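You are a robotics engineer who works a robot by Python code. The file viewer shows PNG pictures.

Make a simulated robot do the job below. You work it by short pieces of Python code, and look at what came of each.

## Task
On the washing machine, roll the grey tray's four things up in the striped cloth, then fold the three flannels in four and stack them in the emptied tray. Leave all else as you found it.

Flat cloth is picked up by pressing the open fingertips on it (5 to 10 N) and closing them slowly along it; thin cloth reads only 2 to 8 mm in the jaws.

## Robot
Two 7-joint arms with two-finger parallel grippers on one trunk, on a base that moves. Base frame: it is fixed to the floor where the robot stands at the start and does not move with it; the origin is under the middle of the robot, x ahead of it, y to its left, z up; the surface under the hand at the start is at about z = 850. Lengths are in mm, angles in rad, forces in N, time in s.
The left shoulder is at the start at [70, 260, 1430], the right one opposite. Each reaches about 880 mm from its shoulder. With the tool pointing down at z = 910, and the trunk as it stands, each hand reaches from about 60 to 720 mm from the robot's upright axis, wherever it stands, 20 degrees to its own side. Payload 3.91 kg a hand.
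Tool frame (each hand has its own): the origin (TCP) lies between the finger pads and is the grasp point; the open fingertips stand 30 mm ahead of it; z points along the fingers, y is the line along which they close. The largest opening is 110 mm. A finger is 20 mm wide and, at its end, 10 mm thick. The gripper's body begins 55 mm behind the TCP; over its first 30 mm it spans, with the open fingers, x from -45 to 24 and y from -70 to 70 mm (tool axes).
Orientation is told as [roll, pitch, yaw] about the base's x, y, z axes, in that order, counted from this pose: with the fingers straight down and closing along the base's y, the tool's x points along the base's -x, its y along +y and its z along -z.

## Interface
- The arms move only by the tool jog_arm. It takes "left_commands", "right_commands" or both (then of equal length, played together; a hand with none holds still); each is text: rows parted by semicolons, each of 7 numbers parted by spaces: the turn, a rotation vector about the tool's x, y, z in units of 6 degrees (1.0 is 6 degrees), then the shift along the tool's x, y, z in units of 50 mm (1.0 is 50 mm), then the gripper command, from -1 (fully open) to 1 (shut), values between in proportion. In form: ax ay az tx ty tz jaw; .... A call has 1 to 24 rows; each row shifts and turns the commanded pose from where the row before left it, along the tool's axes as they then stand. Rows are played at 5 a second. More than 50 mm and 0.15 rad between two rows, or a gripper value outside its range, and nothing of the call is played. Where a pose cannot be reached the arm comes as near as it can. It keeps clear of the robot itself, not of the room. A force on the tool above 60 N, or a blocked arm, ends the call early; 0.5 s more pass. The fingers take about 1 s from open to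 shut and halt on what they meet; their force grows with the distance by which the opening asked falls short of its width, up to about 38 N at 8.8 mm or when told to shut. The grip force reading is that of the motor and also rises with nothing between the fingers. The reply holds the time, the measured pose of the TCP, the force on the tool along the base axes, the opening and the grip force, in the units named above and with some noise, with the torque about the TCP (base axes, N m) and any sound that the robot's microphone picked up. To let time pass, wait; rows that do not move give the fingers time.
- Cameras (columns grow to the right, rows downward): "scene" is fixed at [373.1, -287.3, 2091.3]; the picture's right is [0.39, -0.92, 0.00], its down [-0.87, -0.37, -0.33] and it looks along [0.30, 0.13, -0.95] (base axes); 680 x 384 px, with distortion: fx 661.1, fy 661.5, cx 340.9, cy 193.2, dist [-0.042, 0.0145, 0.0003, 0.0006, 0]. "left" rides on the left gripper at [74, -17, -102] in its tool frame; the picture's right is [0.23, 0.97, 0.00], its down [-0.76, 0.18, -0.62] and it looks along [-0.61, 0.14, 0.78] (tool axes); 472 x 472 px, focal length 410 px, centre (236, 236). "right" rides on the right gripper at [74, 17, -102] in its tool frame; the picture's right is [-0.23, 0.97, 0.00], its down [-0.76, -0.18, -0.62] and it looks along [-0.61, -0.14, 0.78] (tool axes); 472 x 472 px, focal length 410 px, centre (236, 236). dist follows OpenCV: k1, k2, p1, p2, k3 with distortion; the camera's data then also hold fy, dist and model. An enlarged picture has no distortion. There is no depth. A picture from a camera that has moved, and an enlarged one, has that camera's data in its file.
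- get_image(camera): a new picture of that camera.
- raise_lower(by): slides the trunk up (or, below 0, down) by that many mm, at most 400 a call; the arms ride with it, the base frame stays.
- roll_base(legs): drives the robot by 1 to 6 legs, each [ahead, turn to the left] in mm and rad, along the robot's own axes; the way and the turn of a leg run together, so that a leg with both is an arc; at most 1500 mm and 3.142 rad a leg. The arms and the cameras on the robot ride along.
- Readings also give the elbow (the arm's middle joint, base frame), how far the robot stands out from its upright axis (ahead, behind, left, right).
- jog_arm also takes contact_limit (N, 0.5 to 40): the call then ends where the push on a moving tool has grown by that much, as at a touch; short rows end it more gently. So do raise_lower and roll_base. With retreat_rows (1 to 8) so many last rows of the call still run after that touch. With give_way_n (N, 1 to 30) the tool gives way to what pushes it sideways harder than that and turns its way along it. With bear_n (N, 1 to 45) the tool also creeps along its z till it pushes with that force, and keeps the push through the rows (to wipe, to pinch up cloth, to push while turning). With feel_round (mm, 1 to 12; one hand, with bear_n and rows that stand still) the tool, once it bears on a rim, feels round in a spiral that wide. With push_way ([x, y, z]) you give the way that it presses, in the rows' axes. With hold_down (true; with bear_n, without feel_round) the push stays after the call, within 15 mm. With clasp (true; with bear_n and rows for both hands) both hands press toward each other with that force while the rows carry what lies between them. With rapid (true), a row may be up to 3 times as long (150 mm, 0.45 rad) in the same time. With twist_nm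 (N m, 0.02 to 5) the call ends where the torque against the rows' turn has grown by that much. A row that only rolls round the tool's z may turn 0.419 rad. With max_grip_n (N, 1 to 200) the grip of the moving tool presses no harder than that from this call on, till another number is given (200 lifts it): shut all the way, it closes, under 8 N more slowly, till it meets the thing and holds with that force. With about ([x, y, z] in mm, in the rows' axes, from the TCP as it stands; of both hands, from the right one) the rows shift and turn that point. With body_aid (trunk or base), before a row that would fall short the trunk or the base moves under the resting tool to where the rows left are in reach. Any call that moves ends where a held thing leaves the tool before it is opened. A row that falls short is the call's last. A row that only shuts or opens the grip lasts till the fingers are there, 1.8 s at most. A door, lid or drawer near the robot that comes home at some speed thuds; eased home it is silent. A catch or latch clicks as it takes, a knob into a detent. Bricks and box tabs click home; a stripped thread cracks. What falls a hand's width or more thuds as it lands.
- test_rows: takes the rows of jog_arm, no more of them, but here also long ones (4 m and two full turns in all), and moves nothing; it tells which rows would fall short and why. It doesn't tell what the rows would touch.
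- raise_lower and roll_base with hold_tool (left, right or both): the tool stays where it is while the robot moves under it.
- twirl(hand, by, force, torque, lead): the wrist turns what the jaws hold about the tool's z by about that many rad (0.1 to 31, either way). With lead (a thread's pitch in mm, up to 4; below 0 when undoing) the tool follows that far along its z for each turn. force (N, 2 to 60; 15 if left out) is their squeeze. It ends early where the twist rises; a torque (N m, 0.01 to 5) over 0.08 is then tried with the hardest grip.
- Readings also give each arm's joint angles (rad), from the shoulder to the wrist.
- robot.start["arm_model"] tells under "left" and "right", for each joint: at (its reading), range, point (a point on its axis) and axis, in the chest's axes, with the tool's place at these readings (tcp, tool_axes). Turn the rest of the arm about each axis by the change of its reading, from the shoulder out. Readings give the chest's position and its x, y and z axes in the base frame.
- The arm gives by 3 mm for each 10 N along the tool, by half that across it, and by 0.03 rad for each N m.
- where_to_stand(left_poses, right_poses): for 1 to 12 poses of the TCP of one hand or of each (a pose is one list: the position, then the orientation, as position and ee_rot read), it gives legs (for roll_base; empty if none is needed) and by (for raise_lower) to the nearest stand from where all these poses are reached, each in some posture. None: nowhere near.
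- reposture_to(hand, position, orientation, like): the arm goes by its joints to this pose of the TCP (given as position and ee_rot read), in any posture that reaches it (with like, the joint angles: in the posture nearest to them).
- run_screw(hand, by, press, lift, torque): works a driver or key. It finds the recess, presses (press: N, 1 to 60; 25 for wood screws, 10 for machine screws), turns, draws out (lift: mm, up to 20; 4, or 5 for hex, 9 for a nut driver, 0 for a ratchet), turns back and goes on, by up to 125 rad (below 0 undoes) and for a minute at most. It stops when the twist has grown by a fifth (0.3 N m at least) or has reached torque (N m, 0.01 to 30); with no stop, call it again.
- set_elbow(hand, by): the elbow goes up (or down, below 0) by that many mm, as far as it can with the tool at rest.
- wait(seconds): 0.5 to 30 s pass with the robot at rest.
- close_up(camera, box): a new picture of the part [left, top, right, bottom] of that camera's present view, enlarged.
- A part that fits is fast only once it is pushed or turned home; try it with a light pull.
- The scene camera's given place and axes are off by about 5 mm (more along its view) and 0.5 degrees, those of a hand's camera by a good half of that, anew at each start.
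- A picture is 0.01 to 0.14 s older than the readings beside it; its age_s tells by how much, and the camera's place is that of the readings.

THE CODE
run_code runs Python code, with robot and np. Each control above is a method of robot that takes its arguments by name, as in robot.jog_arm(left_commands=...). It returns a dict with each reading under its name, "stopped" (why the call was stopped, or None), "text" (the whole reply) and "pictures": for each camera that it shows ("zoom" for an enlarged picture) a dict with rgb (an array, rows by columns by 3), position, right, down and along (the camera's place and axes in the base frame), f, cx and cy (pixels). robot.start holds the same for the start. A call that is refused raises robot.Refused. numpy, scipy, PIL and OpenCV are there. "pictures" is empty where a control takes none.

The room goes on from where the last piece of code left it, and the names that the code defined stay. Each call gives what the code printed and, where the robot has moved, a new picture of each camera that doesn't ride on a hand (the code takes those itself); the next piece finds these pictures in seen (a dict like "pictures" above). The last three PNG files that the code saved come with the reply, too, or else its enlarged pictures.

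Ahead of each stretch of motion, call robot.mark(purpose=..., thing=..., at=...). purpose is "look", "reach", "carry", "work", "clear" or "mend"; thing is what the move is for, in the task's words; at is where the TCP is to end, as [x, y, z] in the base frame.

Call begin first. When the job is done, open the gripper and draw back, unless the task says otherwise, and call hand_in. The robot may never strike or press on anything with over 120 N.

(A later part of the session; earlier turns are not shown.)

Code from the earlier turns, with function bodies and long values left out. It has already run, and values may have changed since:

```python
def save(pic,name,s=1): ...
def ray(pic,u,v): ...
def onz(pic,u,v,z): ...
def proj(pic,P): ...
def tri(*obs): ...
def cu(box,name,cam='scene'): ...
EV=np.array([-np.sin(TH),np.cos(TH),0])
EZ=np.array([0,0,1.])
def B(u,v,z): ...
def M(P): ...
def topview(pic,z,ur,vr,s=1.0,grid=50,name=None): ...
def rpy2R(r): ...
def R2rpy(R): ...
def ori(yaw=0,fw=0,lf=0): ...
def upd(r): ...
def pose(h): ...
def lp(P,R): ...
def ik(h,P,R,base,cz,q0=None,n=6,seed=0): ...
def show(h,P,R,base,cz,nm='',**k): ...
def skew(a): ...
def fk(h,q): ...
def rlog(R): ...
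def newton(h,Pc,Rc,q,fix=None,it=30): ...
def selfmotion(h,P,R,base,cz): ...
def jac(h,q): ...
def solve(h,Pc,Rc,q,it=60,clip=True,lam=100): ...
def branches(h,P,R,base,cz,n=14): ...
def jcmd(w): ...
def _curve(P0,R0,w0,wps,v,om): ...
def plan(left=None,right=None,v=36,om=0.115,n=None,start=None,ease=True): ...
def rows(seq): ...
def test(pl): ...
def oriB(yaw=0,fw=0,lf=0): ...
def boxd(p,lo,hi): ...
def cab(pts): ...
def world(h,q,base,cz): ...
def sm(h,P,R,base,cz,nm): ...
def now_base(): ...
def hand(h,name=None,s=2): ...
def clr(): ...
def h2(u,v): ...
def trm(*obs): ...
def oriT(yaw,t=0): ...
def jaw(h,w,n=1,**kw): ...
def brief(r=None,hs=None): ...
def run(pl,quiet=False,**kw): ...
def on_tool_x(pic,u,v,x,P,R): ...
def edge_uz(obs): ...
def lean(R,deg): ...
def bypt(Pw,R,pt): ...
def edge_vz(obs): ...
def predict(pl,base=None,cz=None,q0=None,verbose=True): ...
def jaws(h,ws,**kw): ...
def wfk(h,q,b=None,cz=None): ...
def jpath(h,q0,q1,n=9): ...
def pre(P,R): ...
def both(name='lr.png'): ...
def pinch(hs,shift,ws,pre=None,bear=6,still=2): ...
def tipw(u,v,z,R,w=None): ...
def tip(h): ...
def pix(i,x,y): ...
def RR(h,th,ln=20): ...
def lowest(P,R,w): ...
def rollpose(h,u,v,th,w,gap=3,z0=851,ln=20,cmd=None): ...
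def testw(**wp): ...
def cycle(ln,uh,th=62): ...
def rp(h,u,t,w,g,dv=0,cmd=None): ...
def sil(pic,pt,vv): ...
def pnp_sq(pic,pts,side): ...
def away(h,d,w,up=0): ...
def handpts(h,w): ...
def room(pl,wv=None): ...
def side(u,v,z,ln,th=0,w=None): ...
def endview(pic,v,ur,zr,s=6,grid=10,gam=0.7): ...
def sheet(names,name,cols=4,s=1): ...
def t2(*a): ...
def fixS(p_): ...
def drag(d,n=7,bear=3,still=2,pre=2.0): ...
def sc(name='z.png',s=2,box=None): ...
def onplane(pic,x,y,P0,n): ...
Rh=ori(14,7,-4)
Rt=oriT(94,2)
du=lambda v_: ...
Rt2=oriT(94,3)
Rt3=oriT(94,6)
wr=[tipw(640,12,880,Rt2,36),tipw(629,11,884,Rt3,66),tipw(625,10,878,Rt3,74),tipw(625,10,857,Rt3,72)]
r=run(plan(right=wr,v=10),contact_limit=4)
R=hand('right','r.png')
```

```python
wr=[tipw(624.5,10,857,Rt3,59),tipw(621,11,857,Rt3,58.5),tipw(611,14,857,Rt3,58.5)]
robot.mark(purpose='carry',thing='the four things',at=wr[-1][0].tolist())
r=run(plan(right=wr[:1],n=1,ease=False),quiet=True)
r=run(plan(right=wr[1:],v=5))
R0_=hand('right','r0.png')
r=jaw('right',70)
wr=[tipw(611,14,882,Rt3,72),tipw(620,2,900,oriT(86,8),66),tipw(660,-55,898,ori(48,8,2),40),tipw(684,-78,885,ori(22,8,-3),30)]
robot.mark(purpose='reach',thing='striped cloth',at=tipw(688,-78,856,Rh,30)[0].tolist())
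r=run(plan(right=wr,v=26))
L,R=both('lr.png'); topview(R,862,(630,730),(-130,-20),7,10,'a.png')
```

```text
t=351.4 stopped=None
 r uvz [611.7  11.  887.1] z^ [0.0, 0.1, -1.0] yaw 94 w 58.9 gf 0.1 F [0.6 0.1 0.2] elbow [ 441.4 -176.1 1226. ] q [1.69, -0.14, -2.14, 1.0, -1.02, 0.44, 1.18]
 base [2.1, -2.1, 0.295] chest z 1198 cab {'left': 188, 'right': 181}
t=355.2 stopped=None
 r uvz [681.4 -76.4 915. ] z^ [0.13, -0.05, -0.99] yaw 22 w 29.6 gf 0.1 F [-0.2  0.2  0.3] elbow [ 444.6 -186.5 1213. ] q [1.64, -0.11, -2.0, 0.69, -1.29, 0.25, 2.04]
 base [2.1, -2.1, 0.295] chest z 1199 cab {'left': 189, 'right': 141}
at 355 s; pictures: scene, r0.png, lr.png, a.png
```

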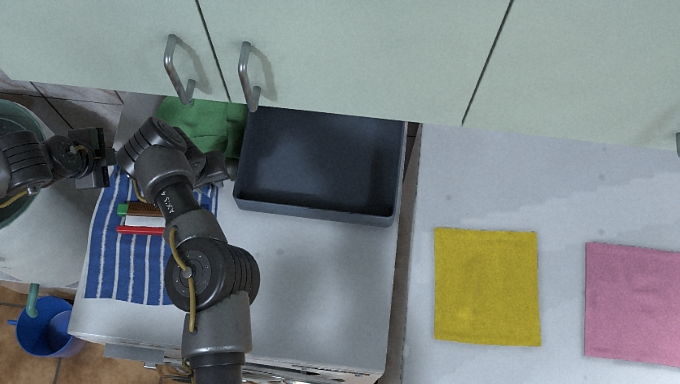

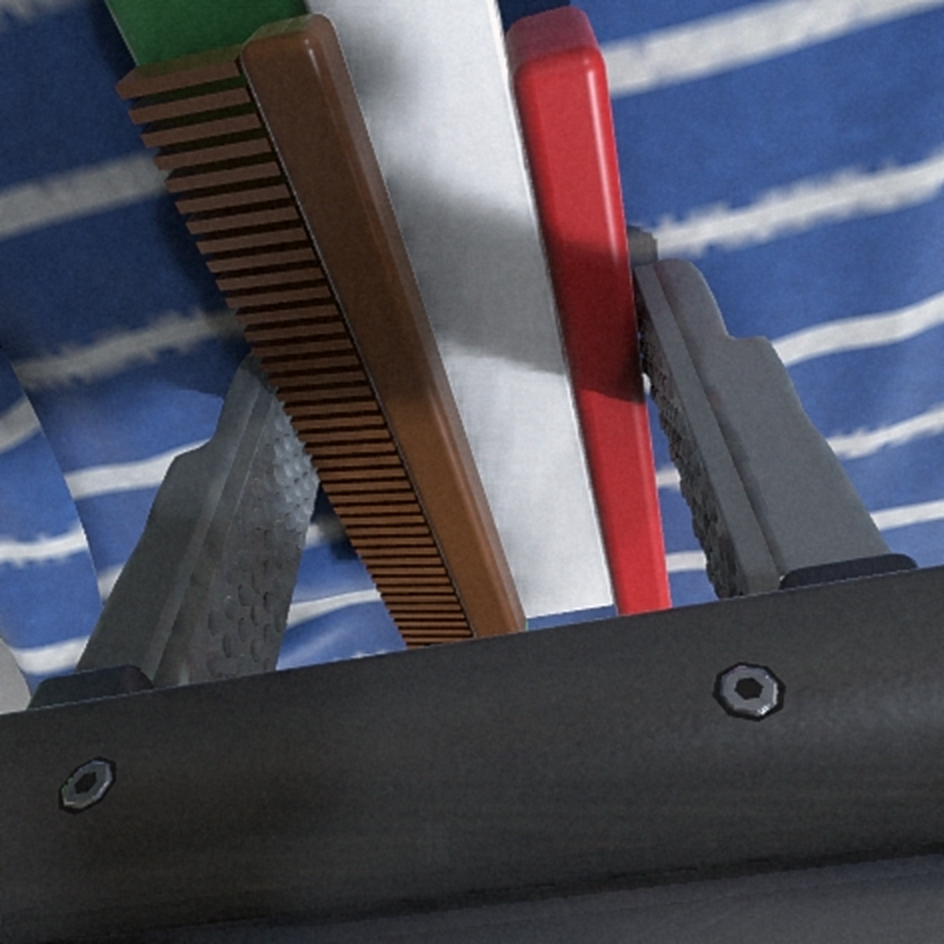

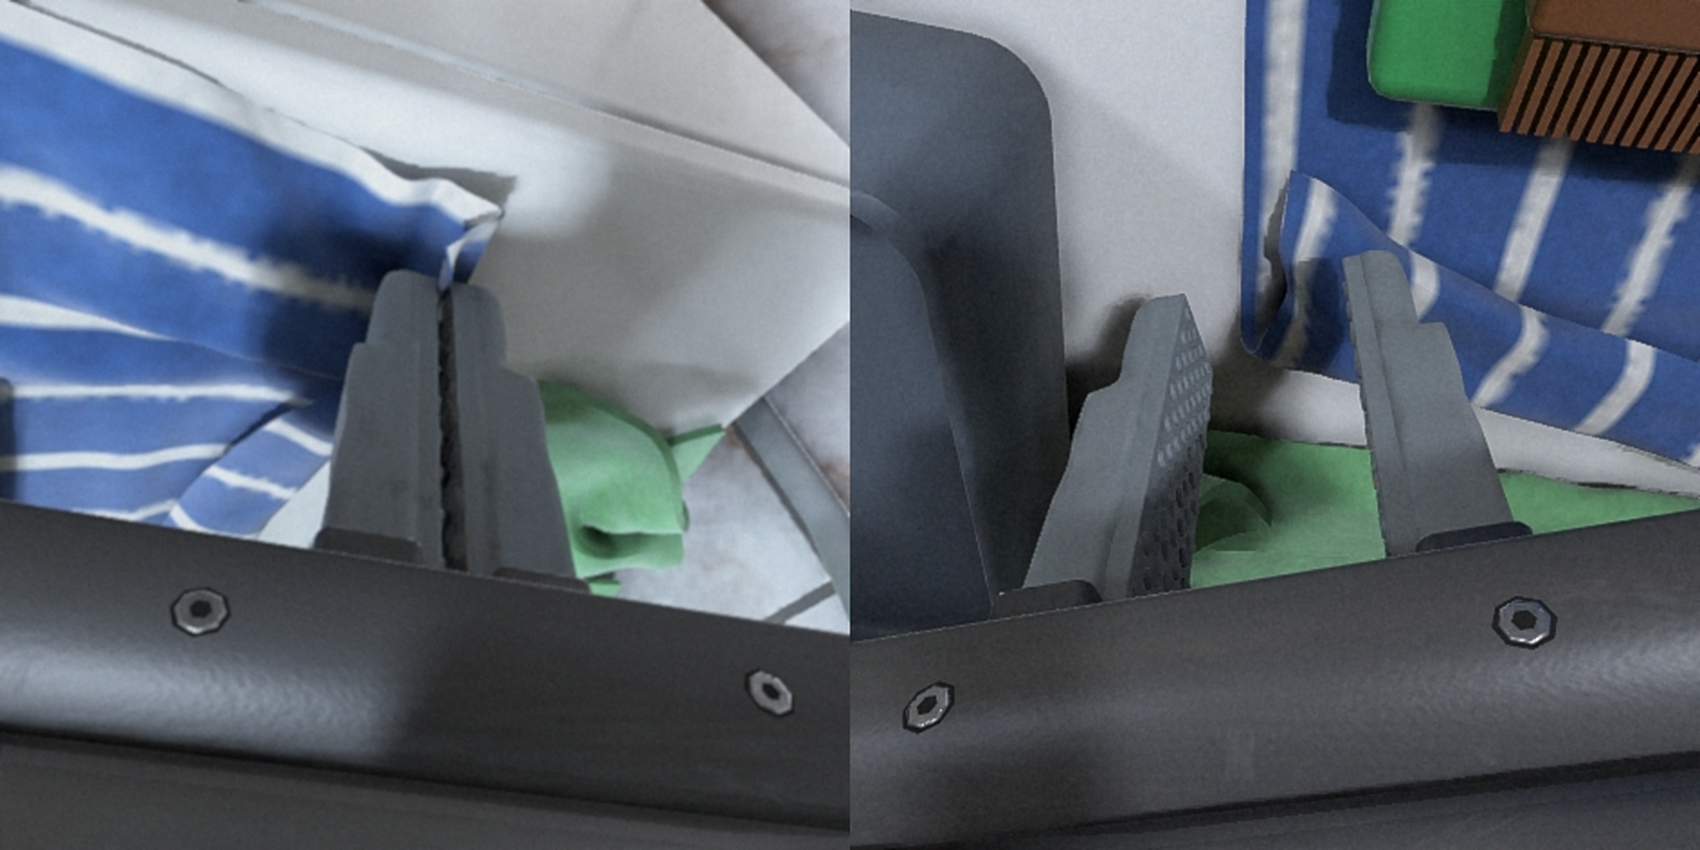

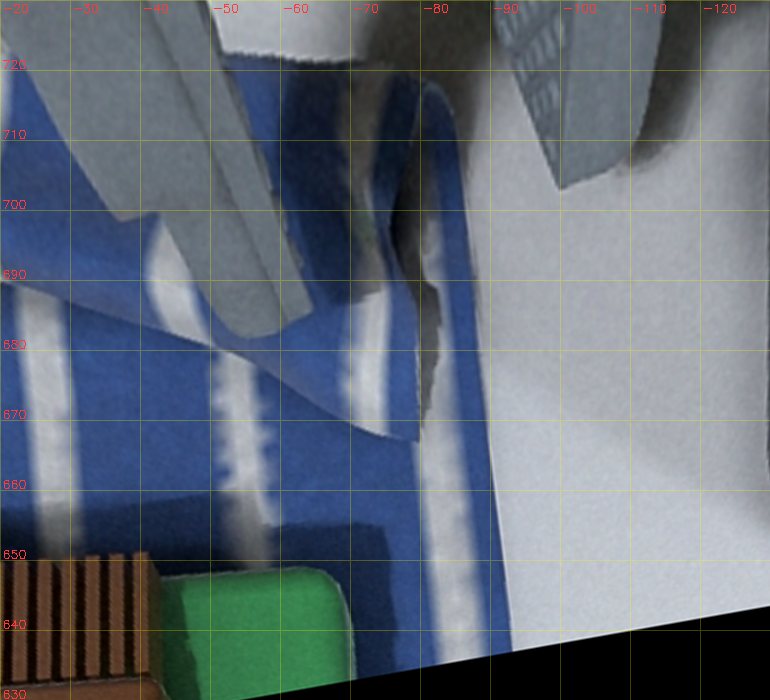

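```python
Rh=ori(12,7,-4)
wr=[tipw(687,-78,868,Rh,28),tipw(687,-78,854.8,Rh,28)]
pl=plan(right=wr,v=12); room(pl)
r=run(pl,quiet=True)
wr=[tipw(686,-73,854.3,Rh,14),tipw(685.5,-70,855,Rh,0)]
r=run(plan(right=wr,n=5,ease=False),quiet=True); r=jaw('right',0); brief(r)
ACT=['left','right']
wr=[tipw(685,-72,868,Rh,0),tipw(672,-77,900,ori(13,8,0),0)]
wl=[tipw(720,117,888,ori(-82,25,-10),0),tipw(685,115,918,ori(-84,25,-10),0)]
robot.mark(purpose='work',thing='striped cloth',at=B(562,-93,892).tolist())
r=run(plan(left=wl,right=wr,v=18))
L,R=both('lr.png')
```

```text
room right {('finger', 'machine'): (np.float64(2.3), 5.0)}
t=358.0 stopped=None
 r uvz [682.1 -68.3 884.3] z^ [0.12, -0.07, -0.99] yaw 12 w 1.6 gf 38.0 F [-0.1  0.   0.1] elbow [ 436.7 -152.9 1182. ] q [1.56, -0.2, -2.04, 0.49, -1.29, 0.27, 2.13]
 base [2.1, -2.1, 0.295] chest z 1199 cab {'left': 189, 'right': 172}
t=359.5 stopped=None
 l uvz [672.8 119.6 945. ] z^ [0.42, -0.16, -0.89] yaw -79 w 1.6 gf 34.7 F [ 0.4 -0.9 -0.2] elbow [ 432.  340. 1266.] q [1.8, 0.27, -2.06, 1.45, -0.85, -0.08, 1.35]
 r uvz [666.9 -76.4 930.2] z^ [0.15, -0.0, -0.99] yaw 13 w 1.6 gf 38.0 F [0.  0.1 0.1] elbow [ 449.4 -227.4 1232. ] q [1.69, 0.0, -1.93, 0.94, -1.26, 0.19, 2.32]
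 base [2.1, -2.1, 0.295] chest z 1197 cab {'left': 164, 'right': 128}
at 360 s; pictures: scene, lr.png
```

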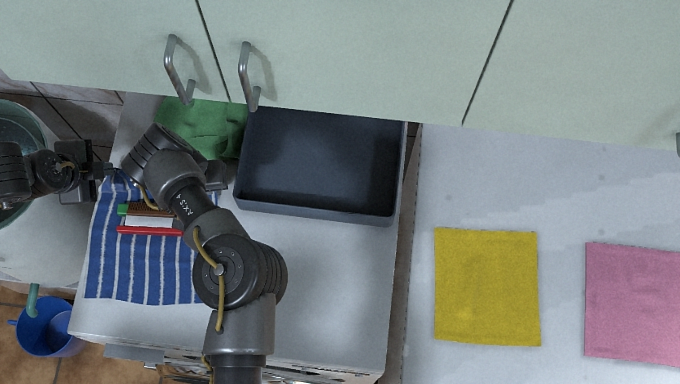

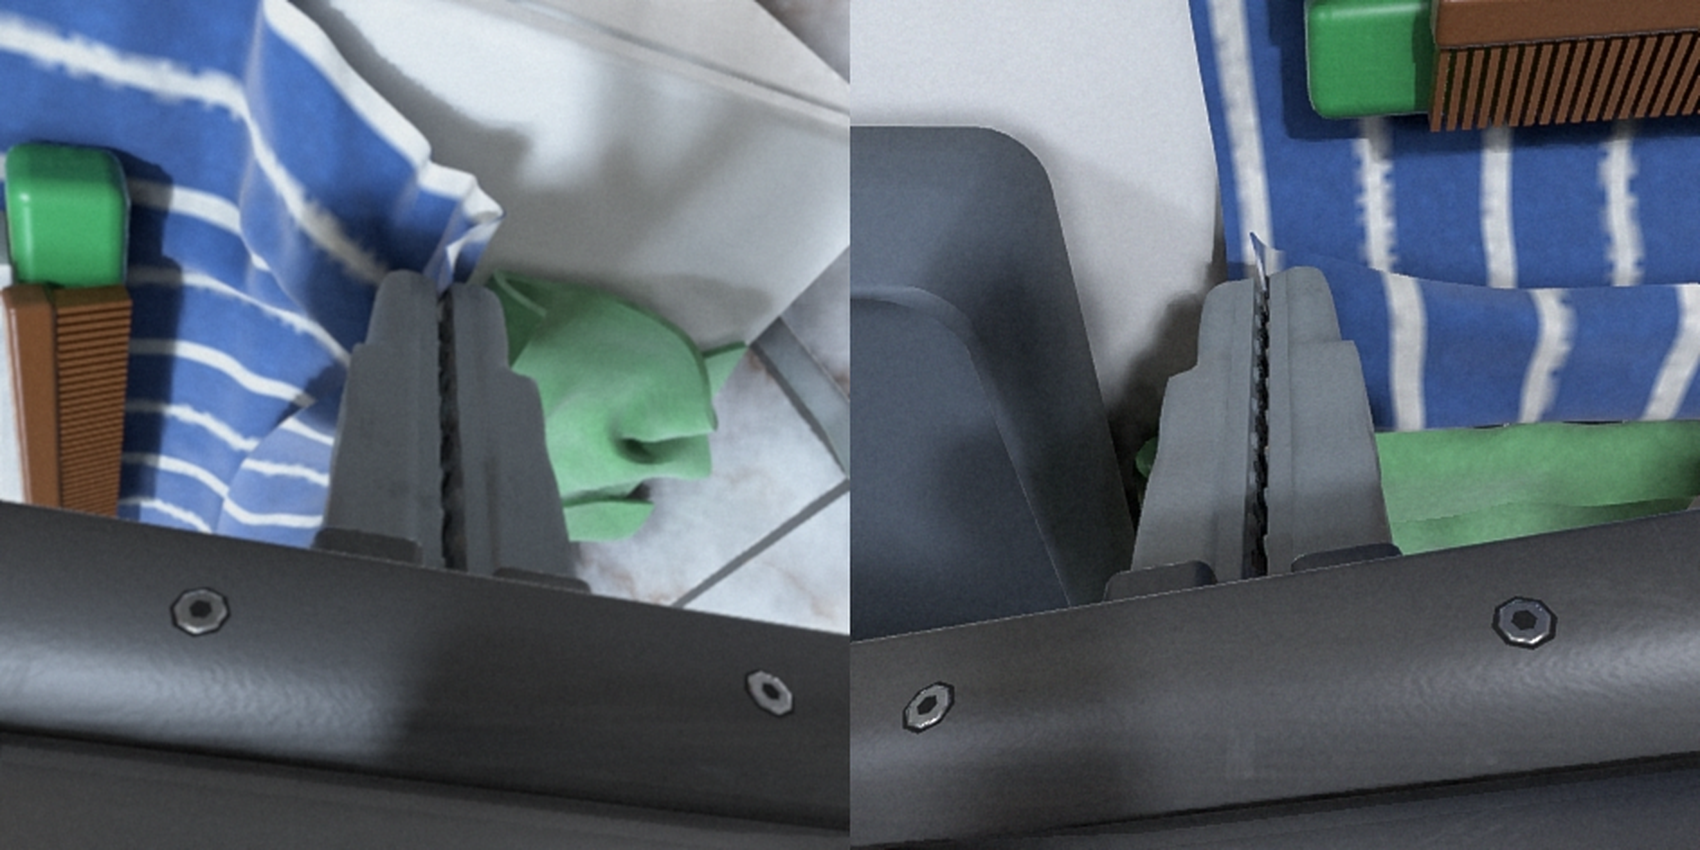

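```python
wr=[tipw(640,-85,925,ori(16,15,0),0),tipw(606,-92,914,ori(21,28,2),0),tipw(586,-95,893,ori(25,38,4),0),tipw(580,-96,880,ori(27,42,5),0)]
wl=[tipw(634,113,935,ori(-85,30,-10),0),tipw(594,111,919,ori(-85,38,-10),0),tipw(573,109,897,ori(-85,46,-10),0),tipw(567,108,883,ori(-85,50,-10),0)]
pl=plan(left=wl,right=wr,v=17); room(pl); predict(pl); test(pl)
r=run(pl)
L,R=both('lr.png'); Z=sc()
z4=fixS(robot.close_up(camera='scene',box=[85,175,229,256])['pictures']['zoom']); topview(z4,872,(540,680),(-120,160),4,10,'a.png')
```

```text
room left {}
room right {}
pred left min cab 164 at 0 max err 0.2 [1.71, 0.18, -2.21, 2.09, -1.1, -1.04, 2.05] [ 442.7  308.  1233.1]
pred right min cab 122 at 2 max err 0.3 [1.65, 0.24, -1.99, 1.99, -1.23, -0.83, 2.88] [ 449.2 -319.7 1213. ]
TEST (11 rows): every row is in reach
t=362.3 stopped=None
 l uvz [543.5 111.1 901.7] z^ [0.77, -0.11, -0.63] yaw -71 w 1.6 gf 34.4 F [ 0.  -1.7 -0.9] elbow [ 442.7  308.7 1232. ] q [1.71, 0.18, -2.2, 2.09, -1.11, -1.04, 2.05]
 r uvz [560.5 -98.4 902. ] z^ [0.67, 0.07, -0.74] yaw 20 w 1.6 gf 38.1 F [-0.3  1.   0.3] elbow [ 446.1 -321.2 1217. ] q [1.66, 0.25, -2.01, 1.98, -1.19, -0.82, 2.86]
 base [2.1, -2.1, 0.295] chest z 1197 cab {'left': 287, 'right': 225}
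at 362 s; pictures: scene, lr.png, z.png, a.png
```

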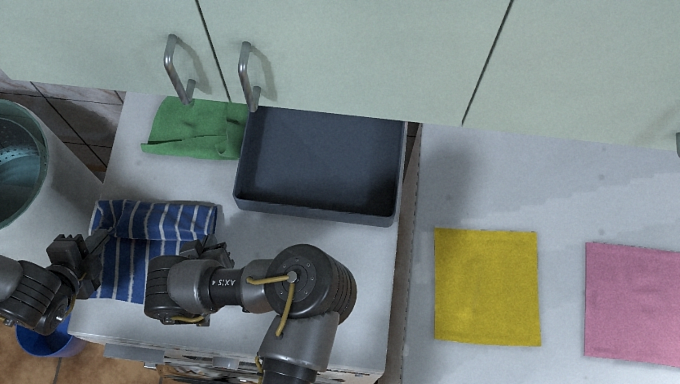

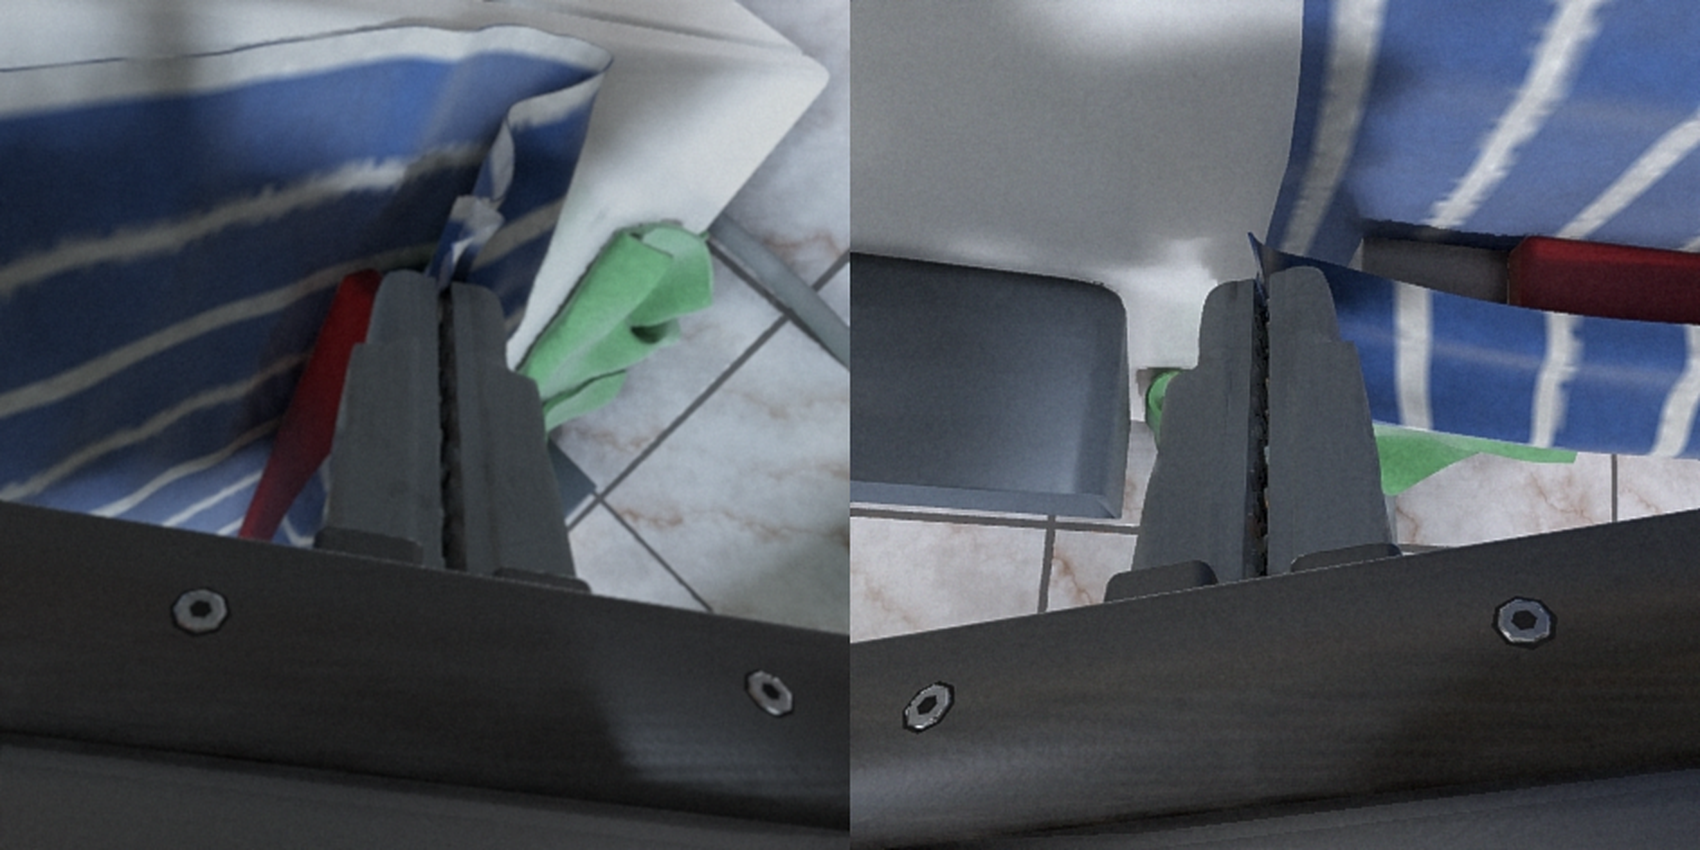

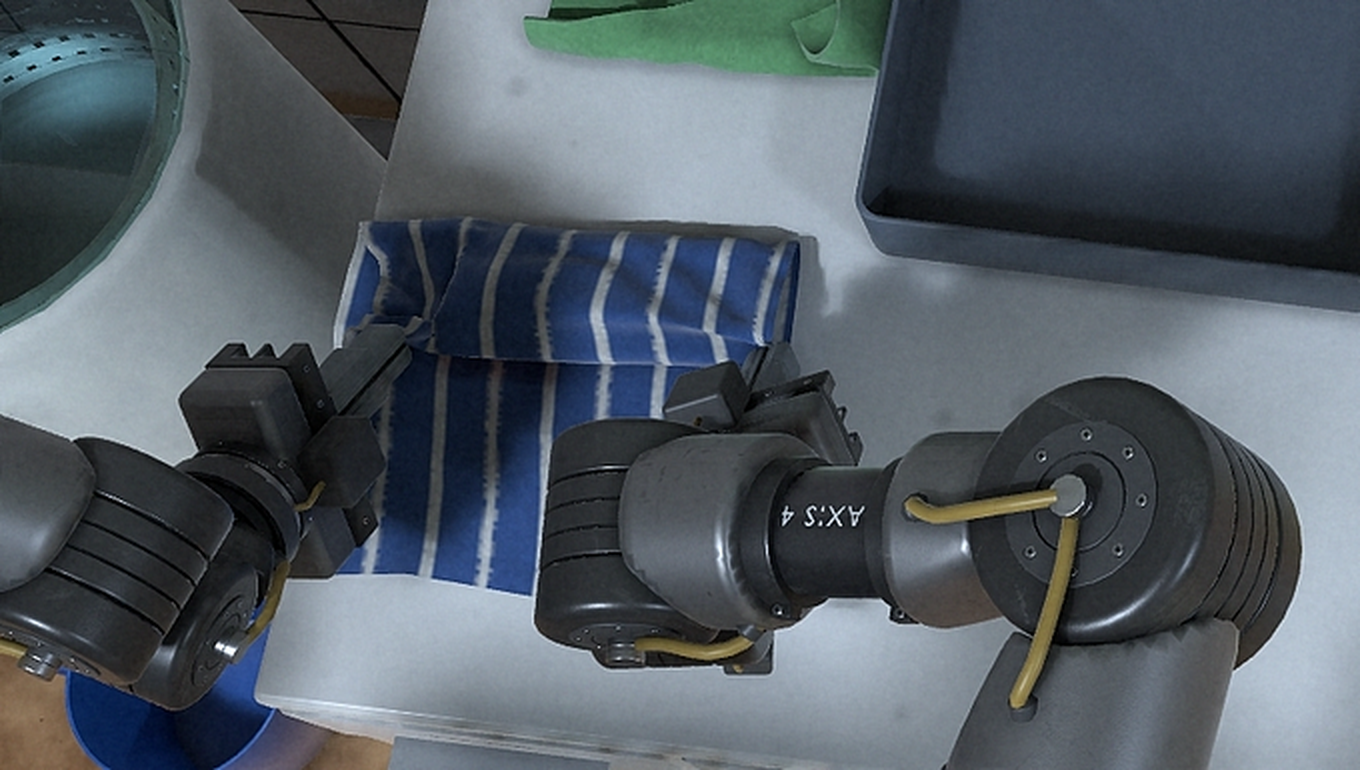

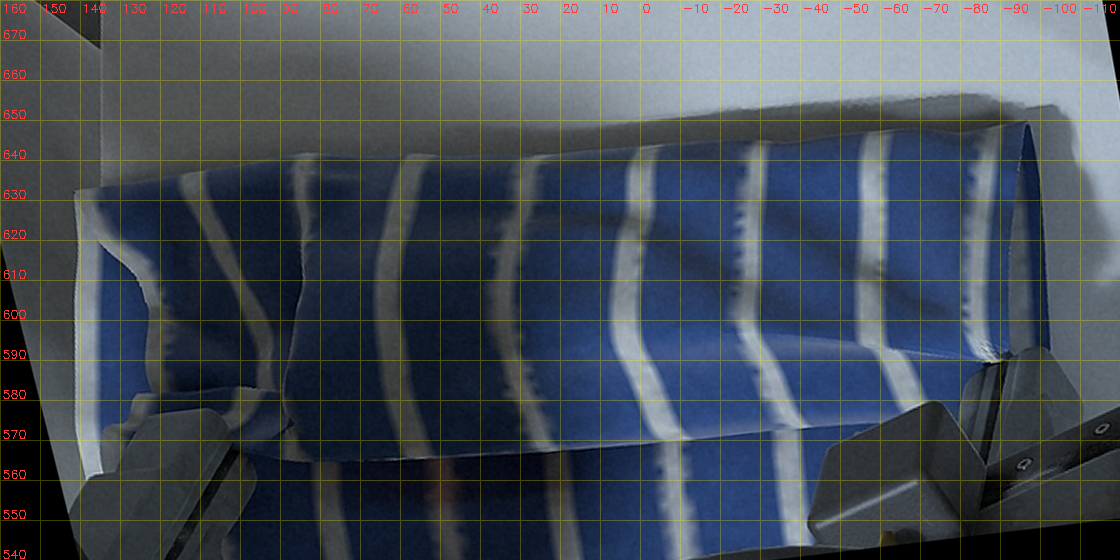

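```python
wr=[tipw(580,-94,868,ori(27,42,5),0)]
wl=[tipw(567,107,869,ori(-85,46,-10),0)]
pl=plan(left=wl,right=wr,v=6); room(pl)
r=run(pl,quiet=True)
r=jaw(['left','right'],14)
Pl,Rl_=pose('left'); Pr,Rr_=pose('right')
Rpl=oriT(-88,8); Rpr=oriT(98,8)
wl=[(Pl-22*Rl_[:,2]-2*EZ,Rl_,16),tipw(520,104,900,ori(-86,28,-10),28),tipw(480,98,900,ori(-88,8,-9),36)]
wr=[(Pr-22*Rr_[:,2]-3*EV,Rr_,18),tipw(535,-98,902,ori(50,24,7),28),tipw(492,-92,900,ori(85,6,8),36)]
pl=plan(left=wl,right=wr,v=26); room(pl); predict(pl)
robot.mark(purpose='reach',thing='striped cloth',at=tipw(485,-92,856,Rpr,36)[0].tolist())
r=run(pl)
L,R=both('lr.png'); Z=sc()
```

```text
room left {('finger', 'machine'): (np.float64(10.2), 4.0)}
room right {('finger', 'machine'): (np.float64(10.9), 4.0)}
room left {('finger', 'machine'): (np.float64(5.8), 0.0)}
room right {('finger', 'machine'): (np.float64(9.5), 0.0)}
pred left min cab 243 at 13 max err 0.1 [1.85, 0.32, -2.03, 2.04, -0.98, -0.07, 1.71] [ 423.8  355.9 1288.3]
pred right min cab 202 at 13 max err 0.1 [1.78, 0.34, -1.91, 1.96, -1.11, -0.03, 1.72] [ 436.5 -354.5 1264.7]
t=367.6 stopped=None
 l uvz [475.2 102.7 929.2] z^ [0.14, -0.16, -0.98] yaw -87 w 36.7 gf 0.0 F [ 0.  -0.6  0.2] elbow [ 423.4  357.  1287. ] q [1.85, 0.32, -2.02, 2.04, -0.99, -0.08, 1.7]
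 r uvz [489.6 -96.7 929.7] z^ [0.1, 0.14, -0.98] yaw 84 w 36.3 gf 0.0 F [-0.1  0.   0.2] elbow [ 434.1 -355.2 1263. ] q [1.78, 0.34, -1.91, 1.95, -1.12, -0.03, 1.7]
 base [2.1, -2.1, 0.295] chest z 1199 cab {'left': 243, 'right': 202}
at 368 s; pictures: scene, lr.png, z.png
```

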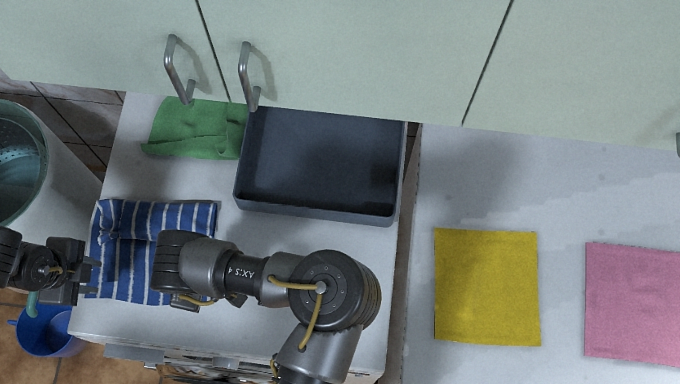

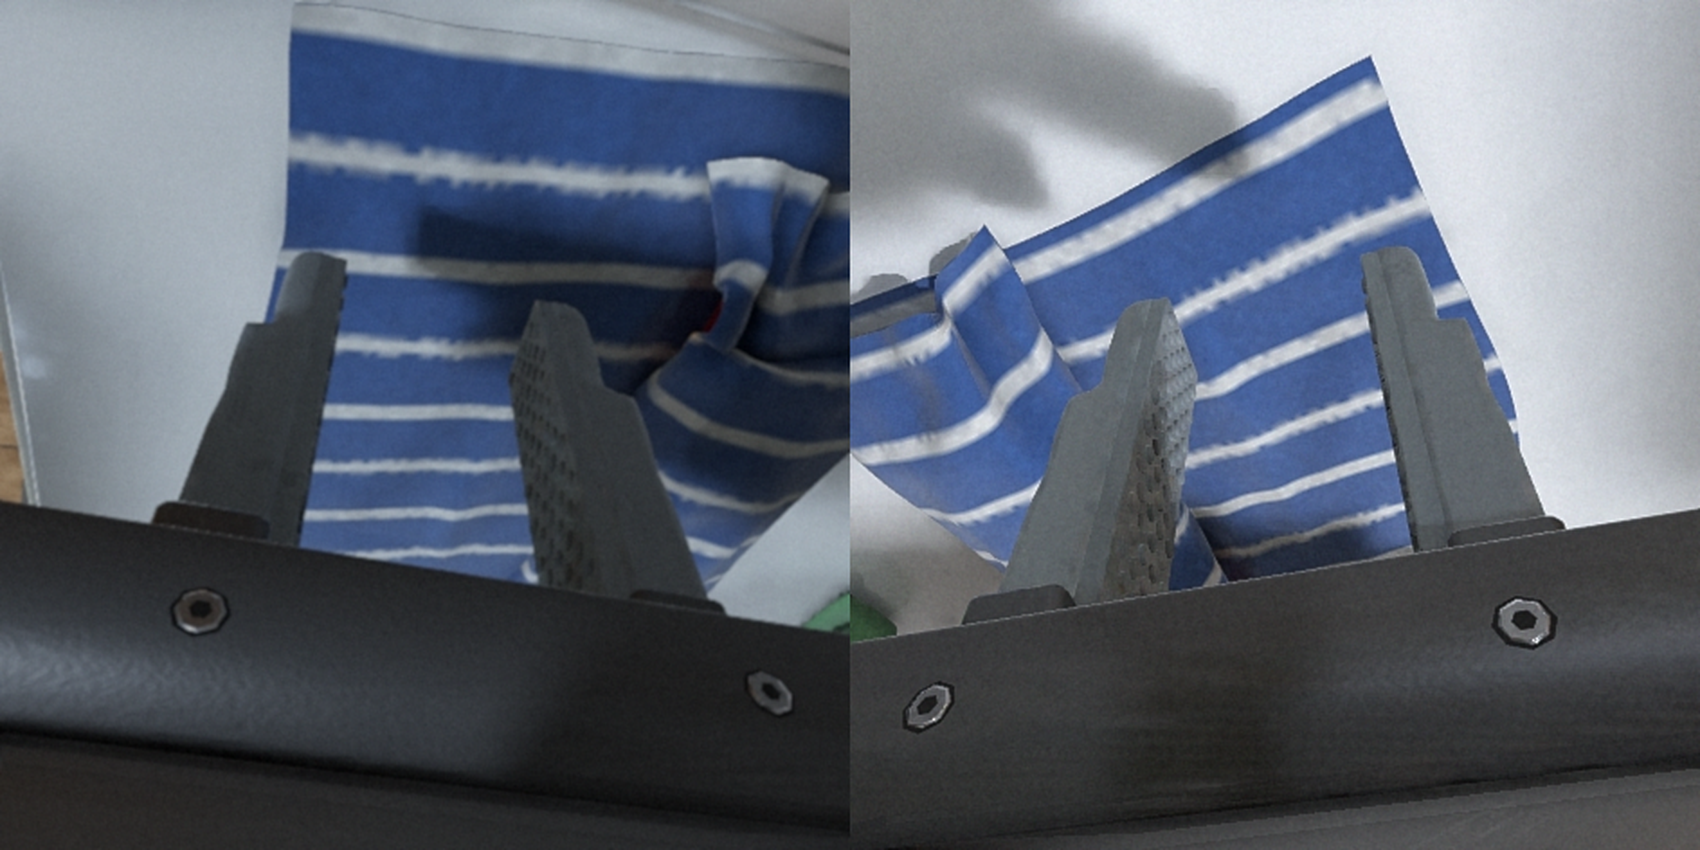

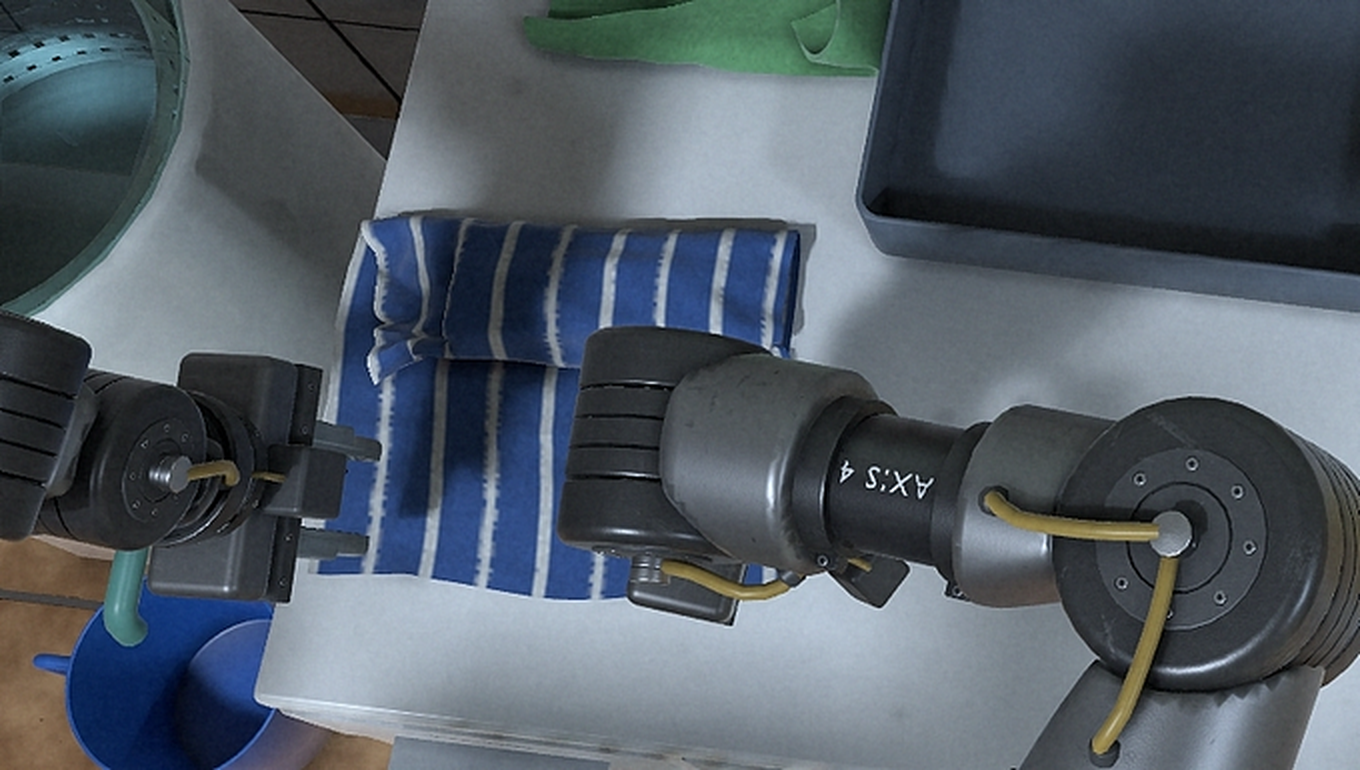

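```python
L,R=both('lr.png')
Z=sc('z.png',2)
topview(Z,851,(400,720),(-200,200),2.5,20,'top.png')
print(tip('left'),tip('right'))
```

```text
[479.5  98.  899.9] [492.6 -92.6 900.2]
at 368 s; pictures: lr.png, z.png, top.png
```

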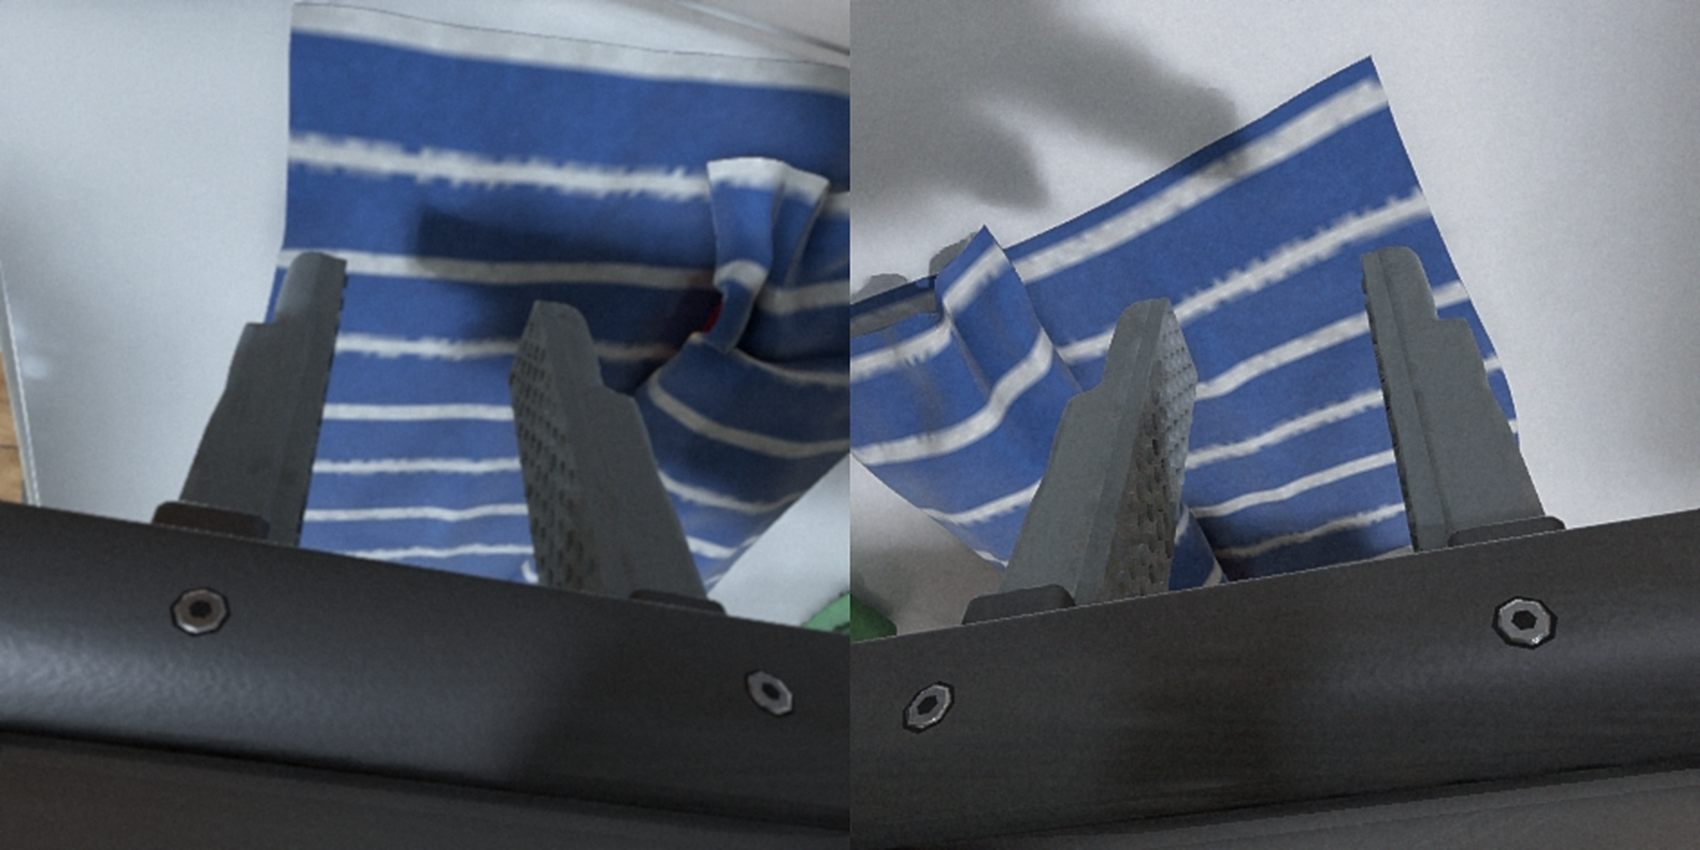

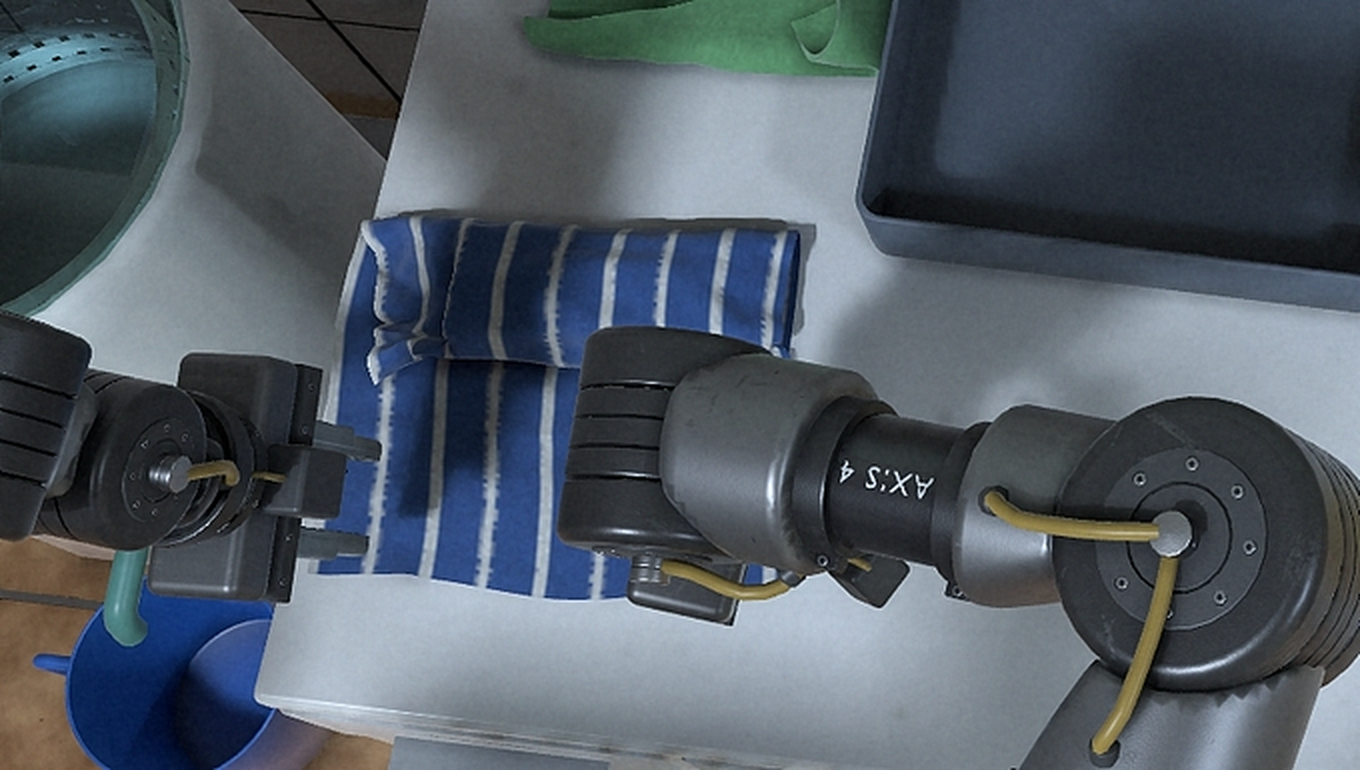

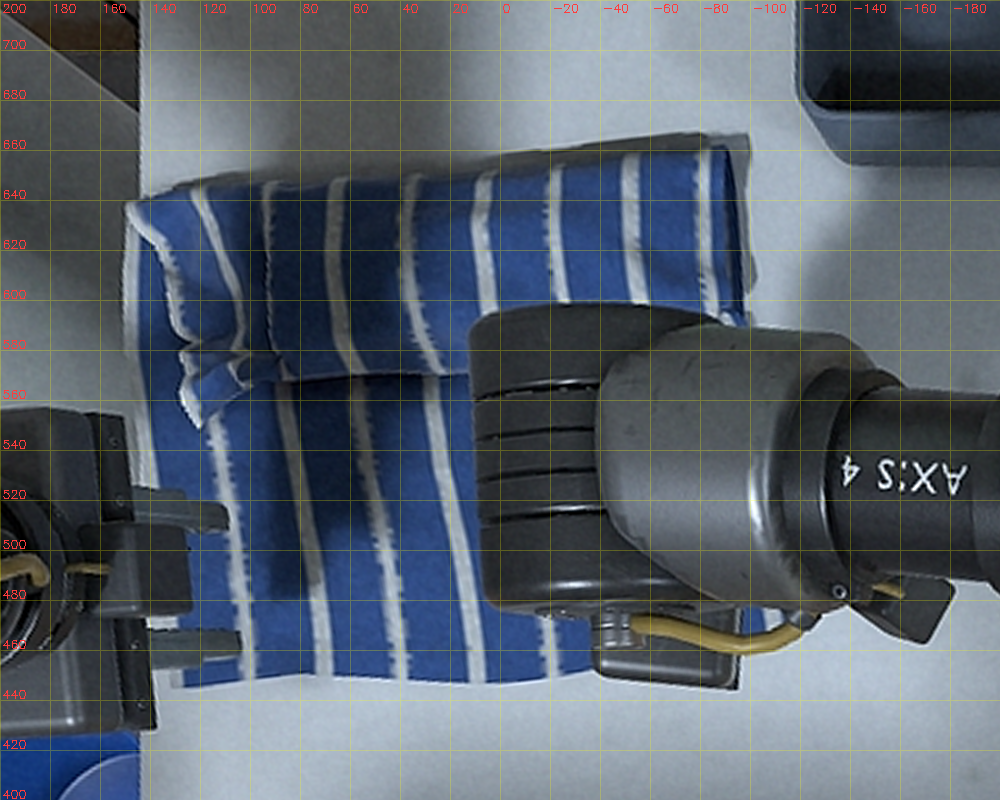

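```python
for nm,pic,i,pts in (('L',L,0,[(297,5),(290,120),(283,250),(268,320),(500,22),(700,50),(848,65)]),('R',R,1,[(1370,57),(1425,200),(1465,300),(1515,430),(1200,145),(1010,248),(985,228)])):
    for x,y in pts: print(nm,(x,y),np.round(M(onz(pic,*pix(i,x,y),851)),1))
zr=cu([0,90,130,220],'zr.png','right')
topview(L,851,(420,640),(-20,180),4,20,'tl.png');topview(R,851,(420,640),(-160,40),4,20,'tr.png')
```

```text
L (297, 5) [447.1 131.  851. ]
L (290, 120) [449.2 106.7 851. ]
L (283, 250) [452.5  71.1 851. ]
L (268, 320) [451.6  46.4 851. ]
L (500, 22) [488.9 138.  851. ]
L (700, 50) [534.9 143.4 851. ]
L (848, 65) [571.4 148.9 851. ]
R (1370, 57) [ 466.2 -116.2  851. ]
R (1425, 200) [460.9 -78.3 851. ]
R (1465, 300) [455.7 -44.  851. ]
R (1515, 430) [447.4  15.3 851. ]
R (1200, 145) [ 509.7 -108.4  851. ]
R (1010, 248) [571.7 -96.2 851. ]
R (985, 228) [ 574.7 -103.7  851. ]
at 368 s; pictures: zr.png, tl.png, tr.png
```

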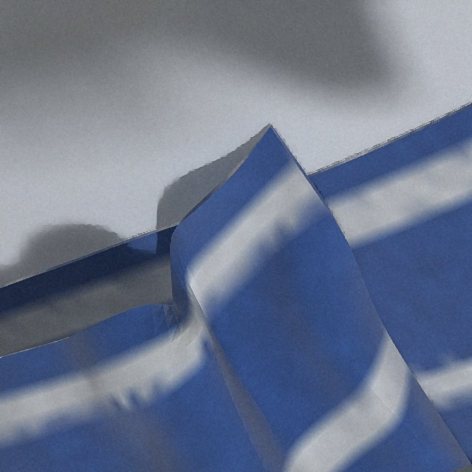

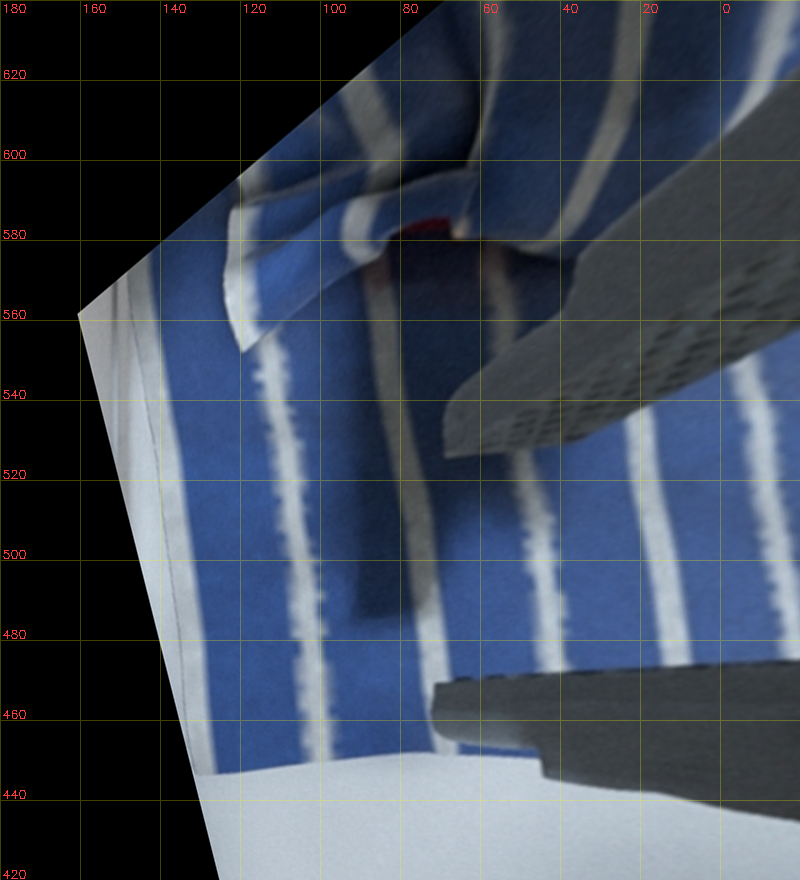

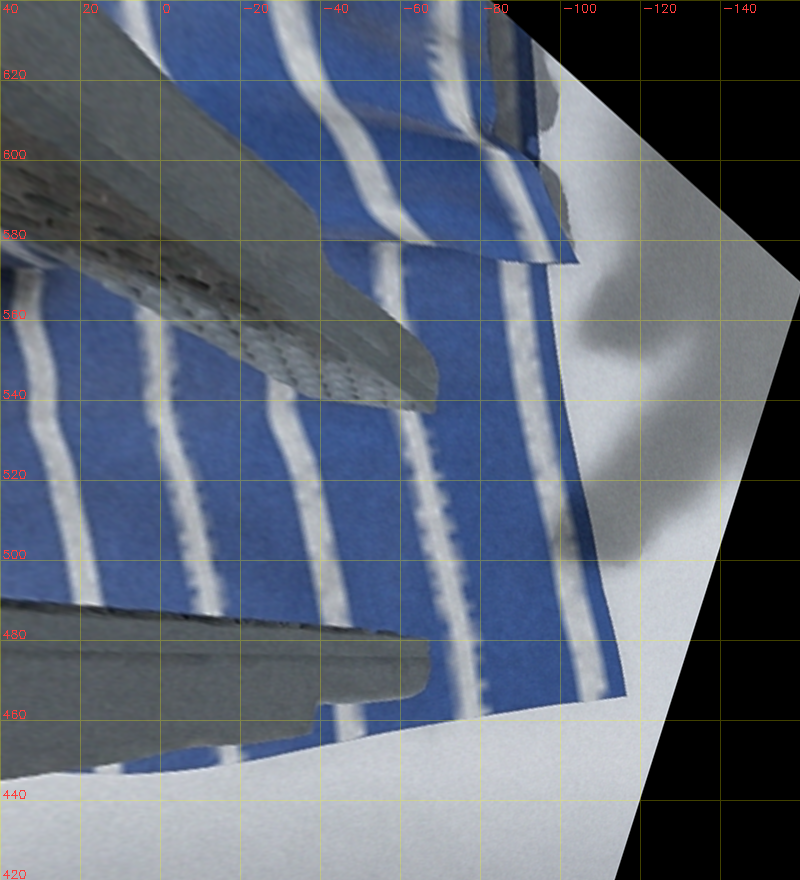

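```python
ACT=['left','right']
RL_,RR_=oriT(-83,8),oriT(98,8)
dl=np.array([np.cos(np.radians(7)),np.sin(np.radians(7))]); dr=np.array([np.cos(np.radians(8)),np.sin(np.radians(8))])
cl_=np.array([449.5,103])+dl*(7+13); cr_=np.array([462.5,-89])+dr*(7+13)
print(cl_,cr_)
pl=plan(left=[tipw(cl_[0]+1,cl_[1]-1,872,RL_,26),tipw(*cl_,856,RL_,26)],right=[tipw(cr_[0]+1,cr_[1]-1,872,RR_,26),tipw(*cr_,856,RR_,26)],v=16)
test(pl); predict(pl); room(pl)
robot.mark(purpose='reach',thing='near edge of the striped cloth',at=pl['right'][-1][0].tolist())
run(pl)
L,R=both('lr.png'); print(tip('left'),tip('right'))
```

```text
[469.4 105.4] [482.3 -86.2]
TEST (5 rows): every row is in reach
pred left min cab 242 at 3 max err 0.2 [1.76, 0.32, -2.06, 1.94, -0.97, 0.0, 1.69] [ 431.3  354.5 1253.1]
pred right min cab 202 at 0 max err 0.2 [1.7, 0.3, -1.96, 1.84, -1.07, 0.05, 1.4] [ 443.7 -342.3 1233.2]
room left {('finger', 'machine'): (np.float64(5.4), 5.0)}
room right {('finger', 'machine'): (np.float64(5.4), 5.0)}
t=368.9 stopped=None
 l uvz [468.7 109.2 885.8] z^ [0.02, -0.14, -0.99] yaw -83 w 26.5 gf 0.1 F [ 0.2 -0.4  0.6] elbow [ 431.1  354.8 1251. ] q [1.75, 0.31, -2.05, 1.94, -0.98, 0.0, 1.7]
 r uvz [482.7 -89.7 885.3] z^ [-0.02, 0.14, -0.99] yaw 98 w 26.1 gf 0.0 F [0.1 0.3 0.2] elbow [ 441.5 -340.7 1235. ] q [1.7, 0.3, -1.97, 1.84, -1.06, 0.05, 1.4]
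 base [2.1, -2.1, 0.295] chest z 1198 cab {'left': 250, 'right': 213}
[469.2 105.1 856.1] [482.1 -85.6 855.6]
at 369 s; pictures: scene, lr.png
```

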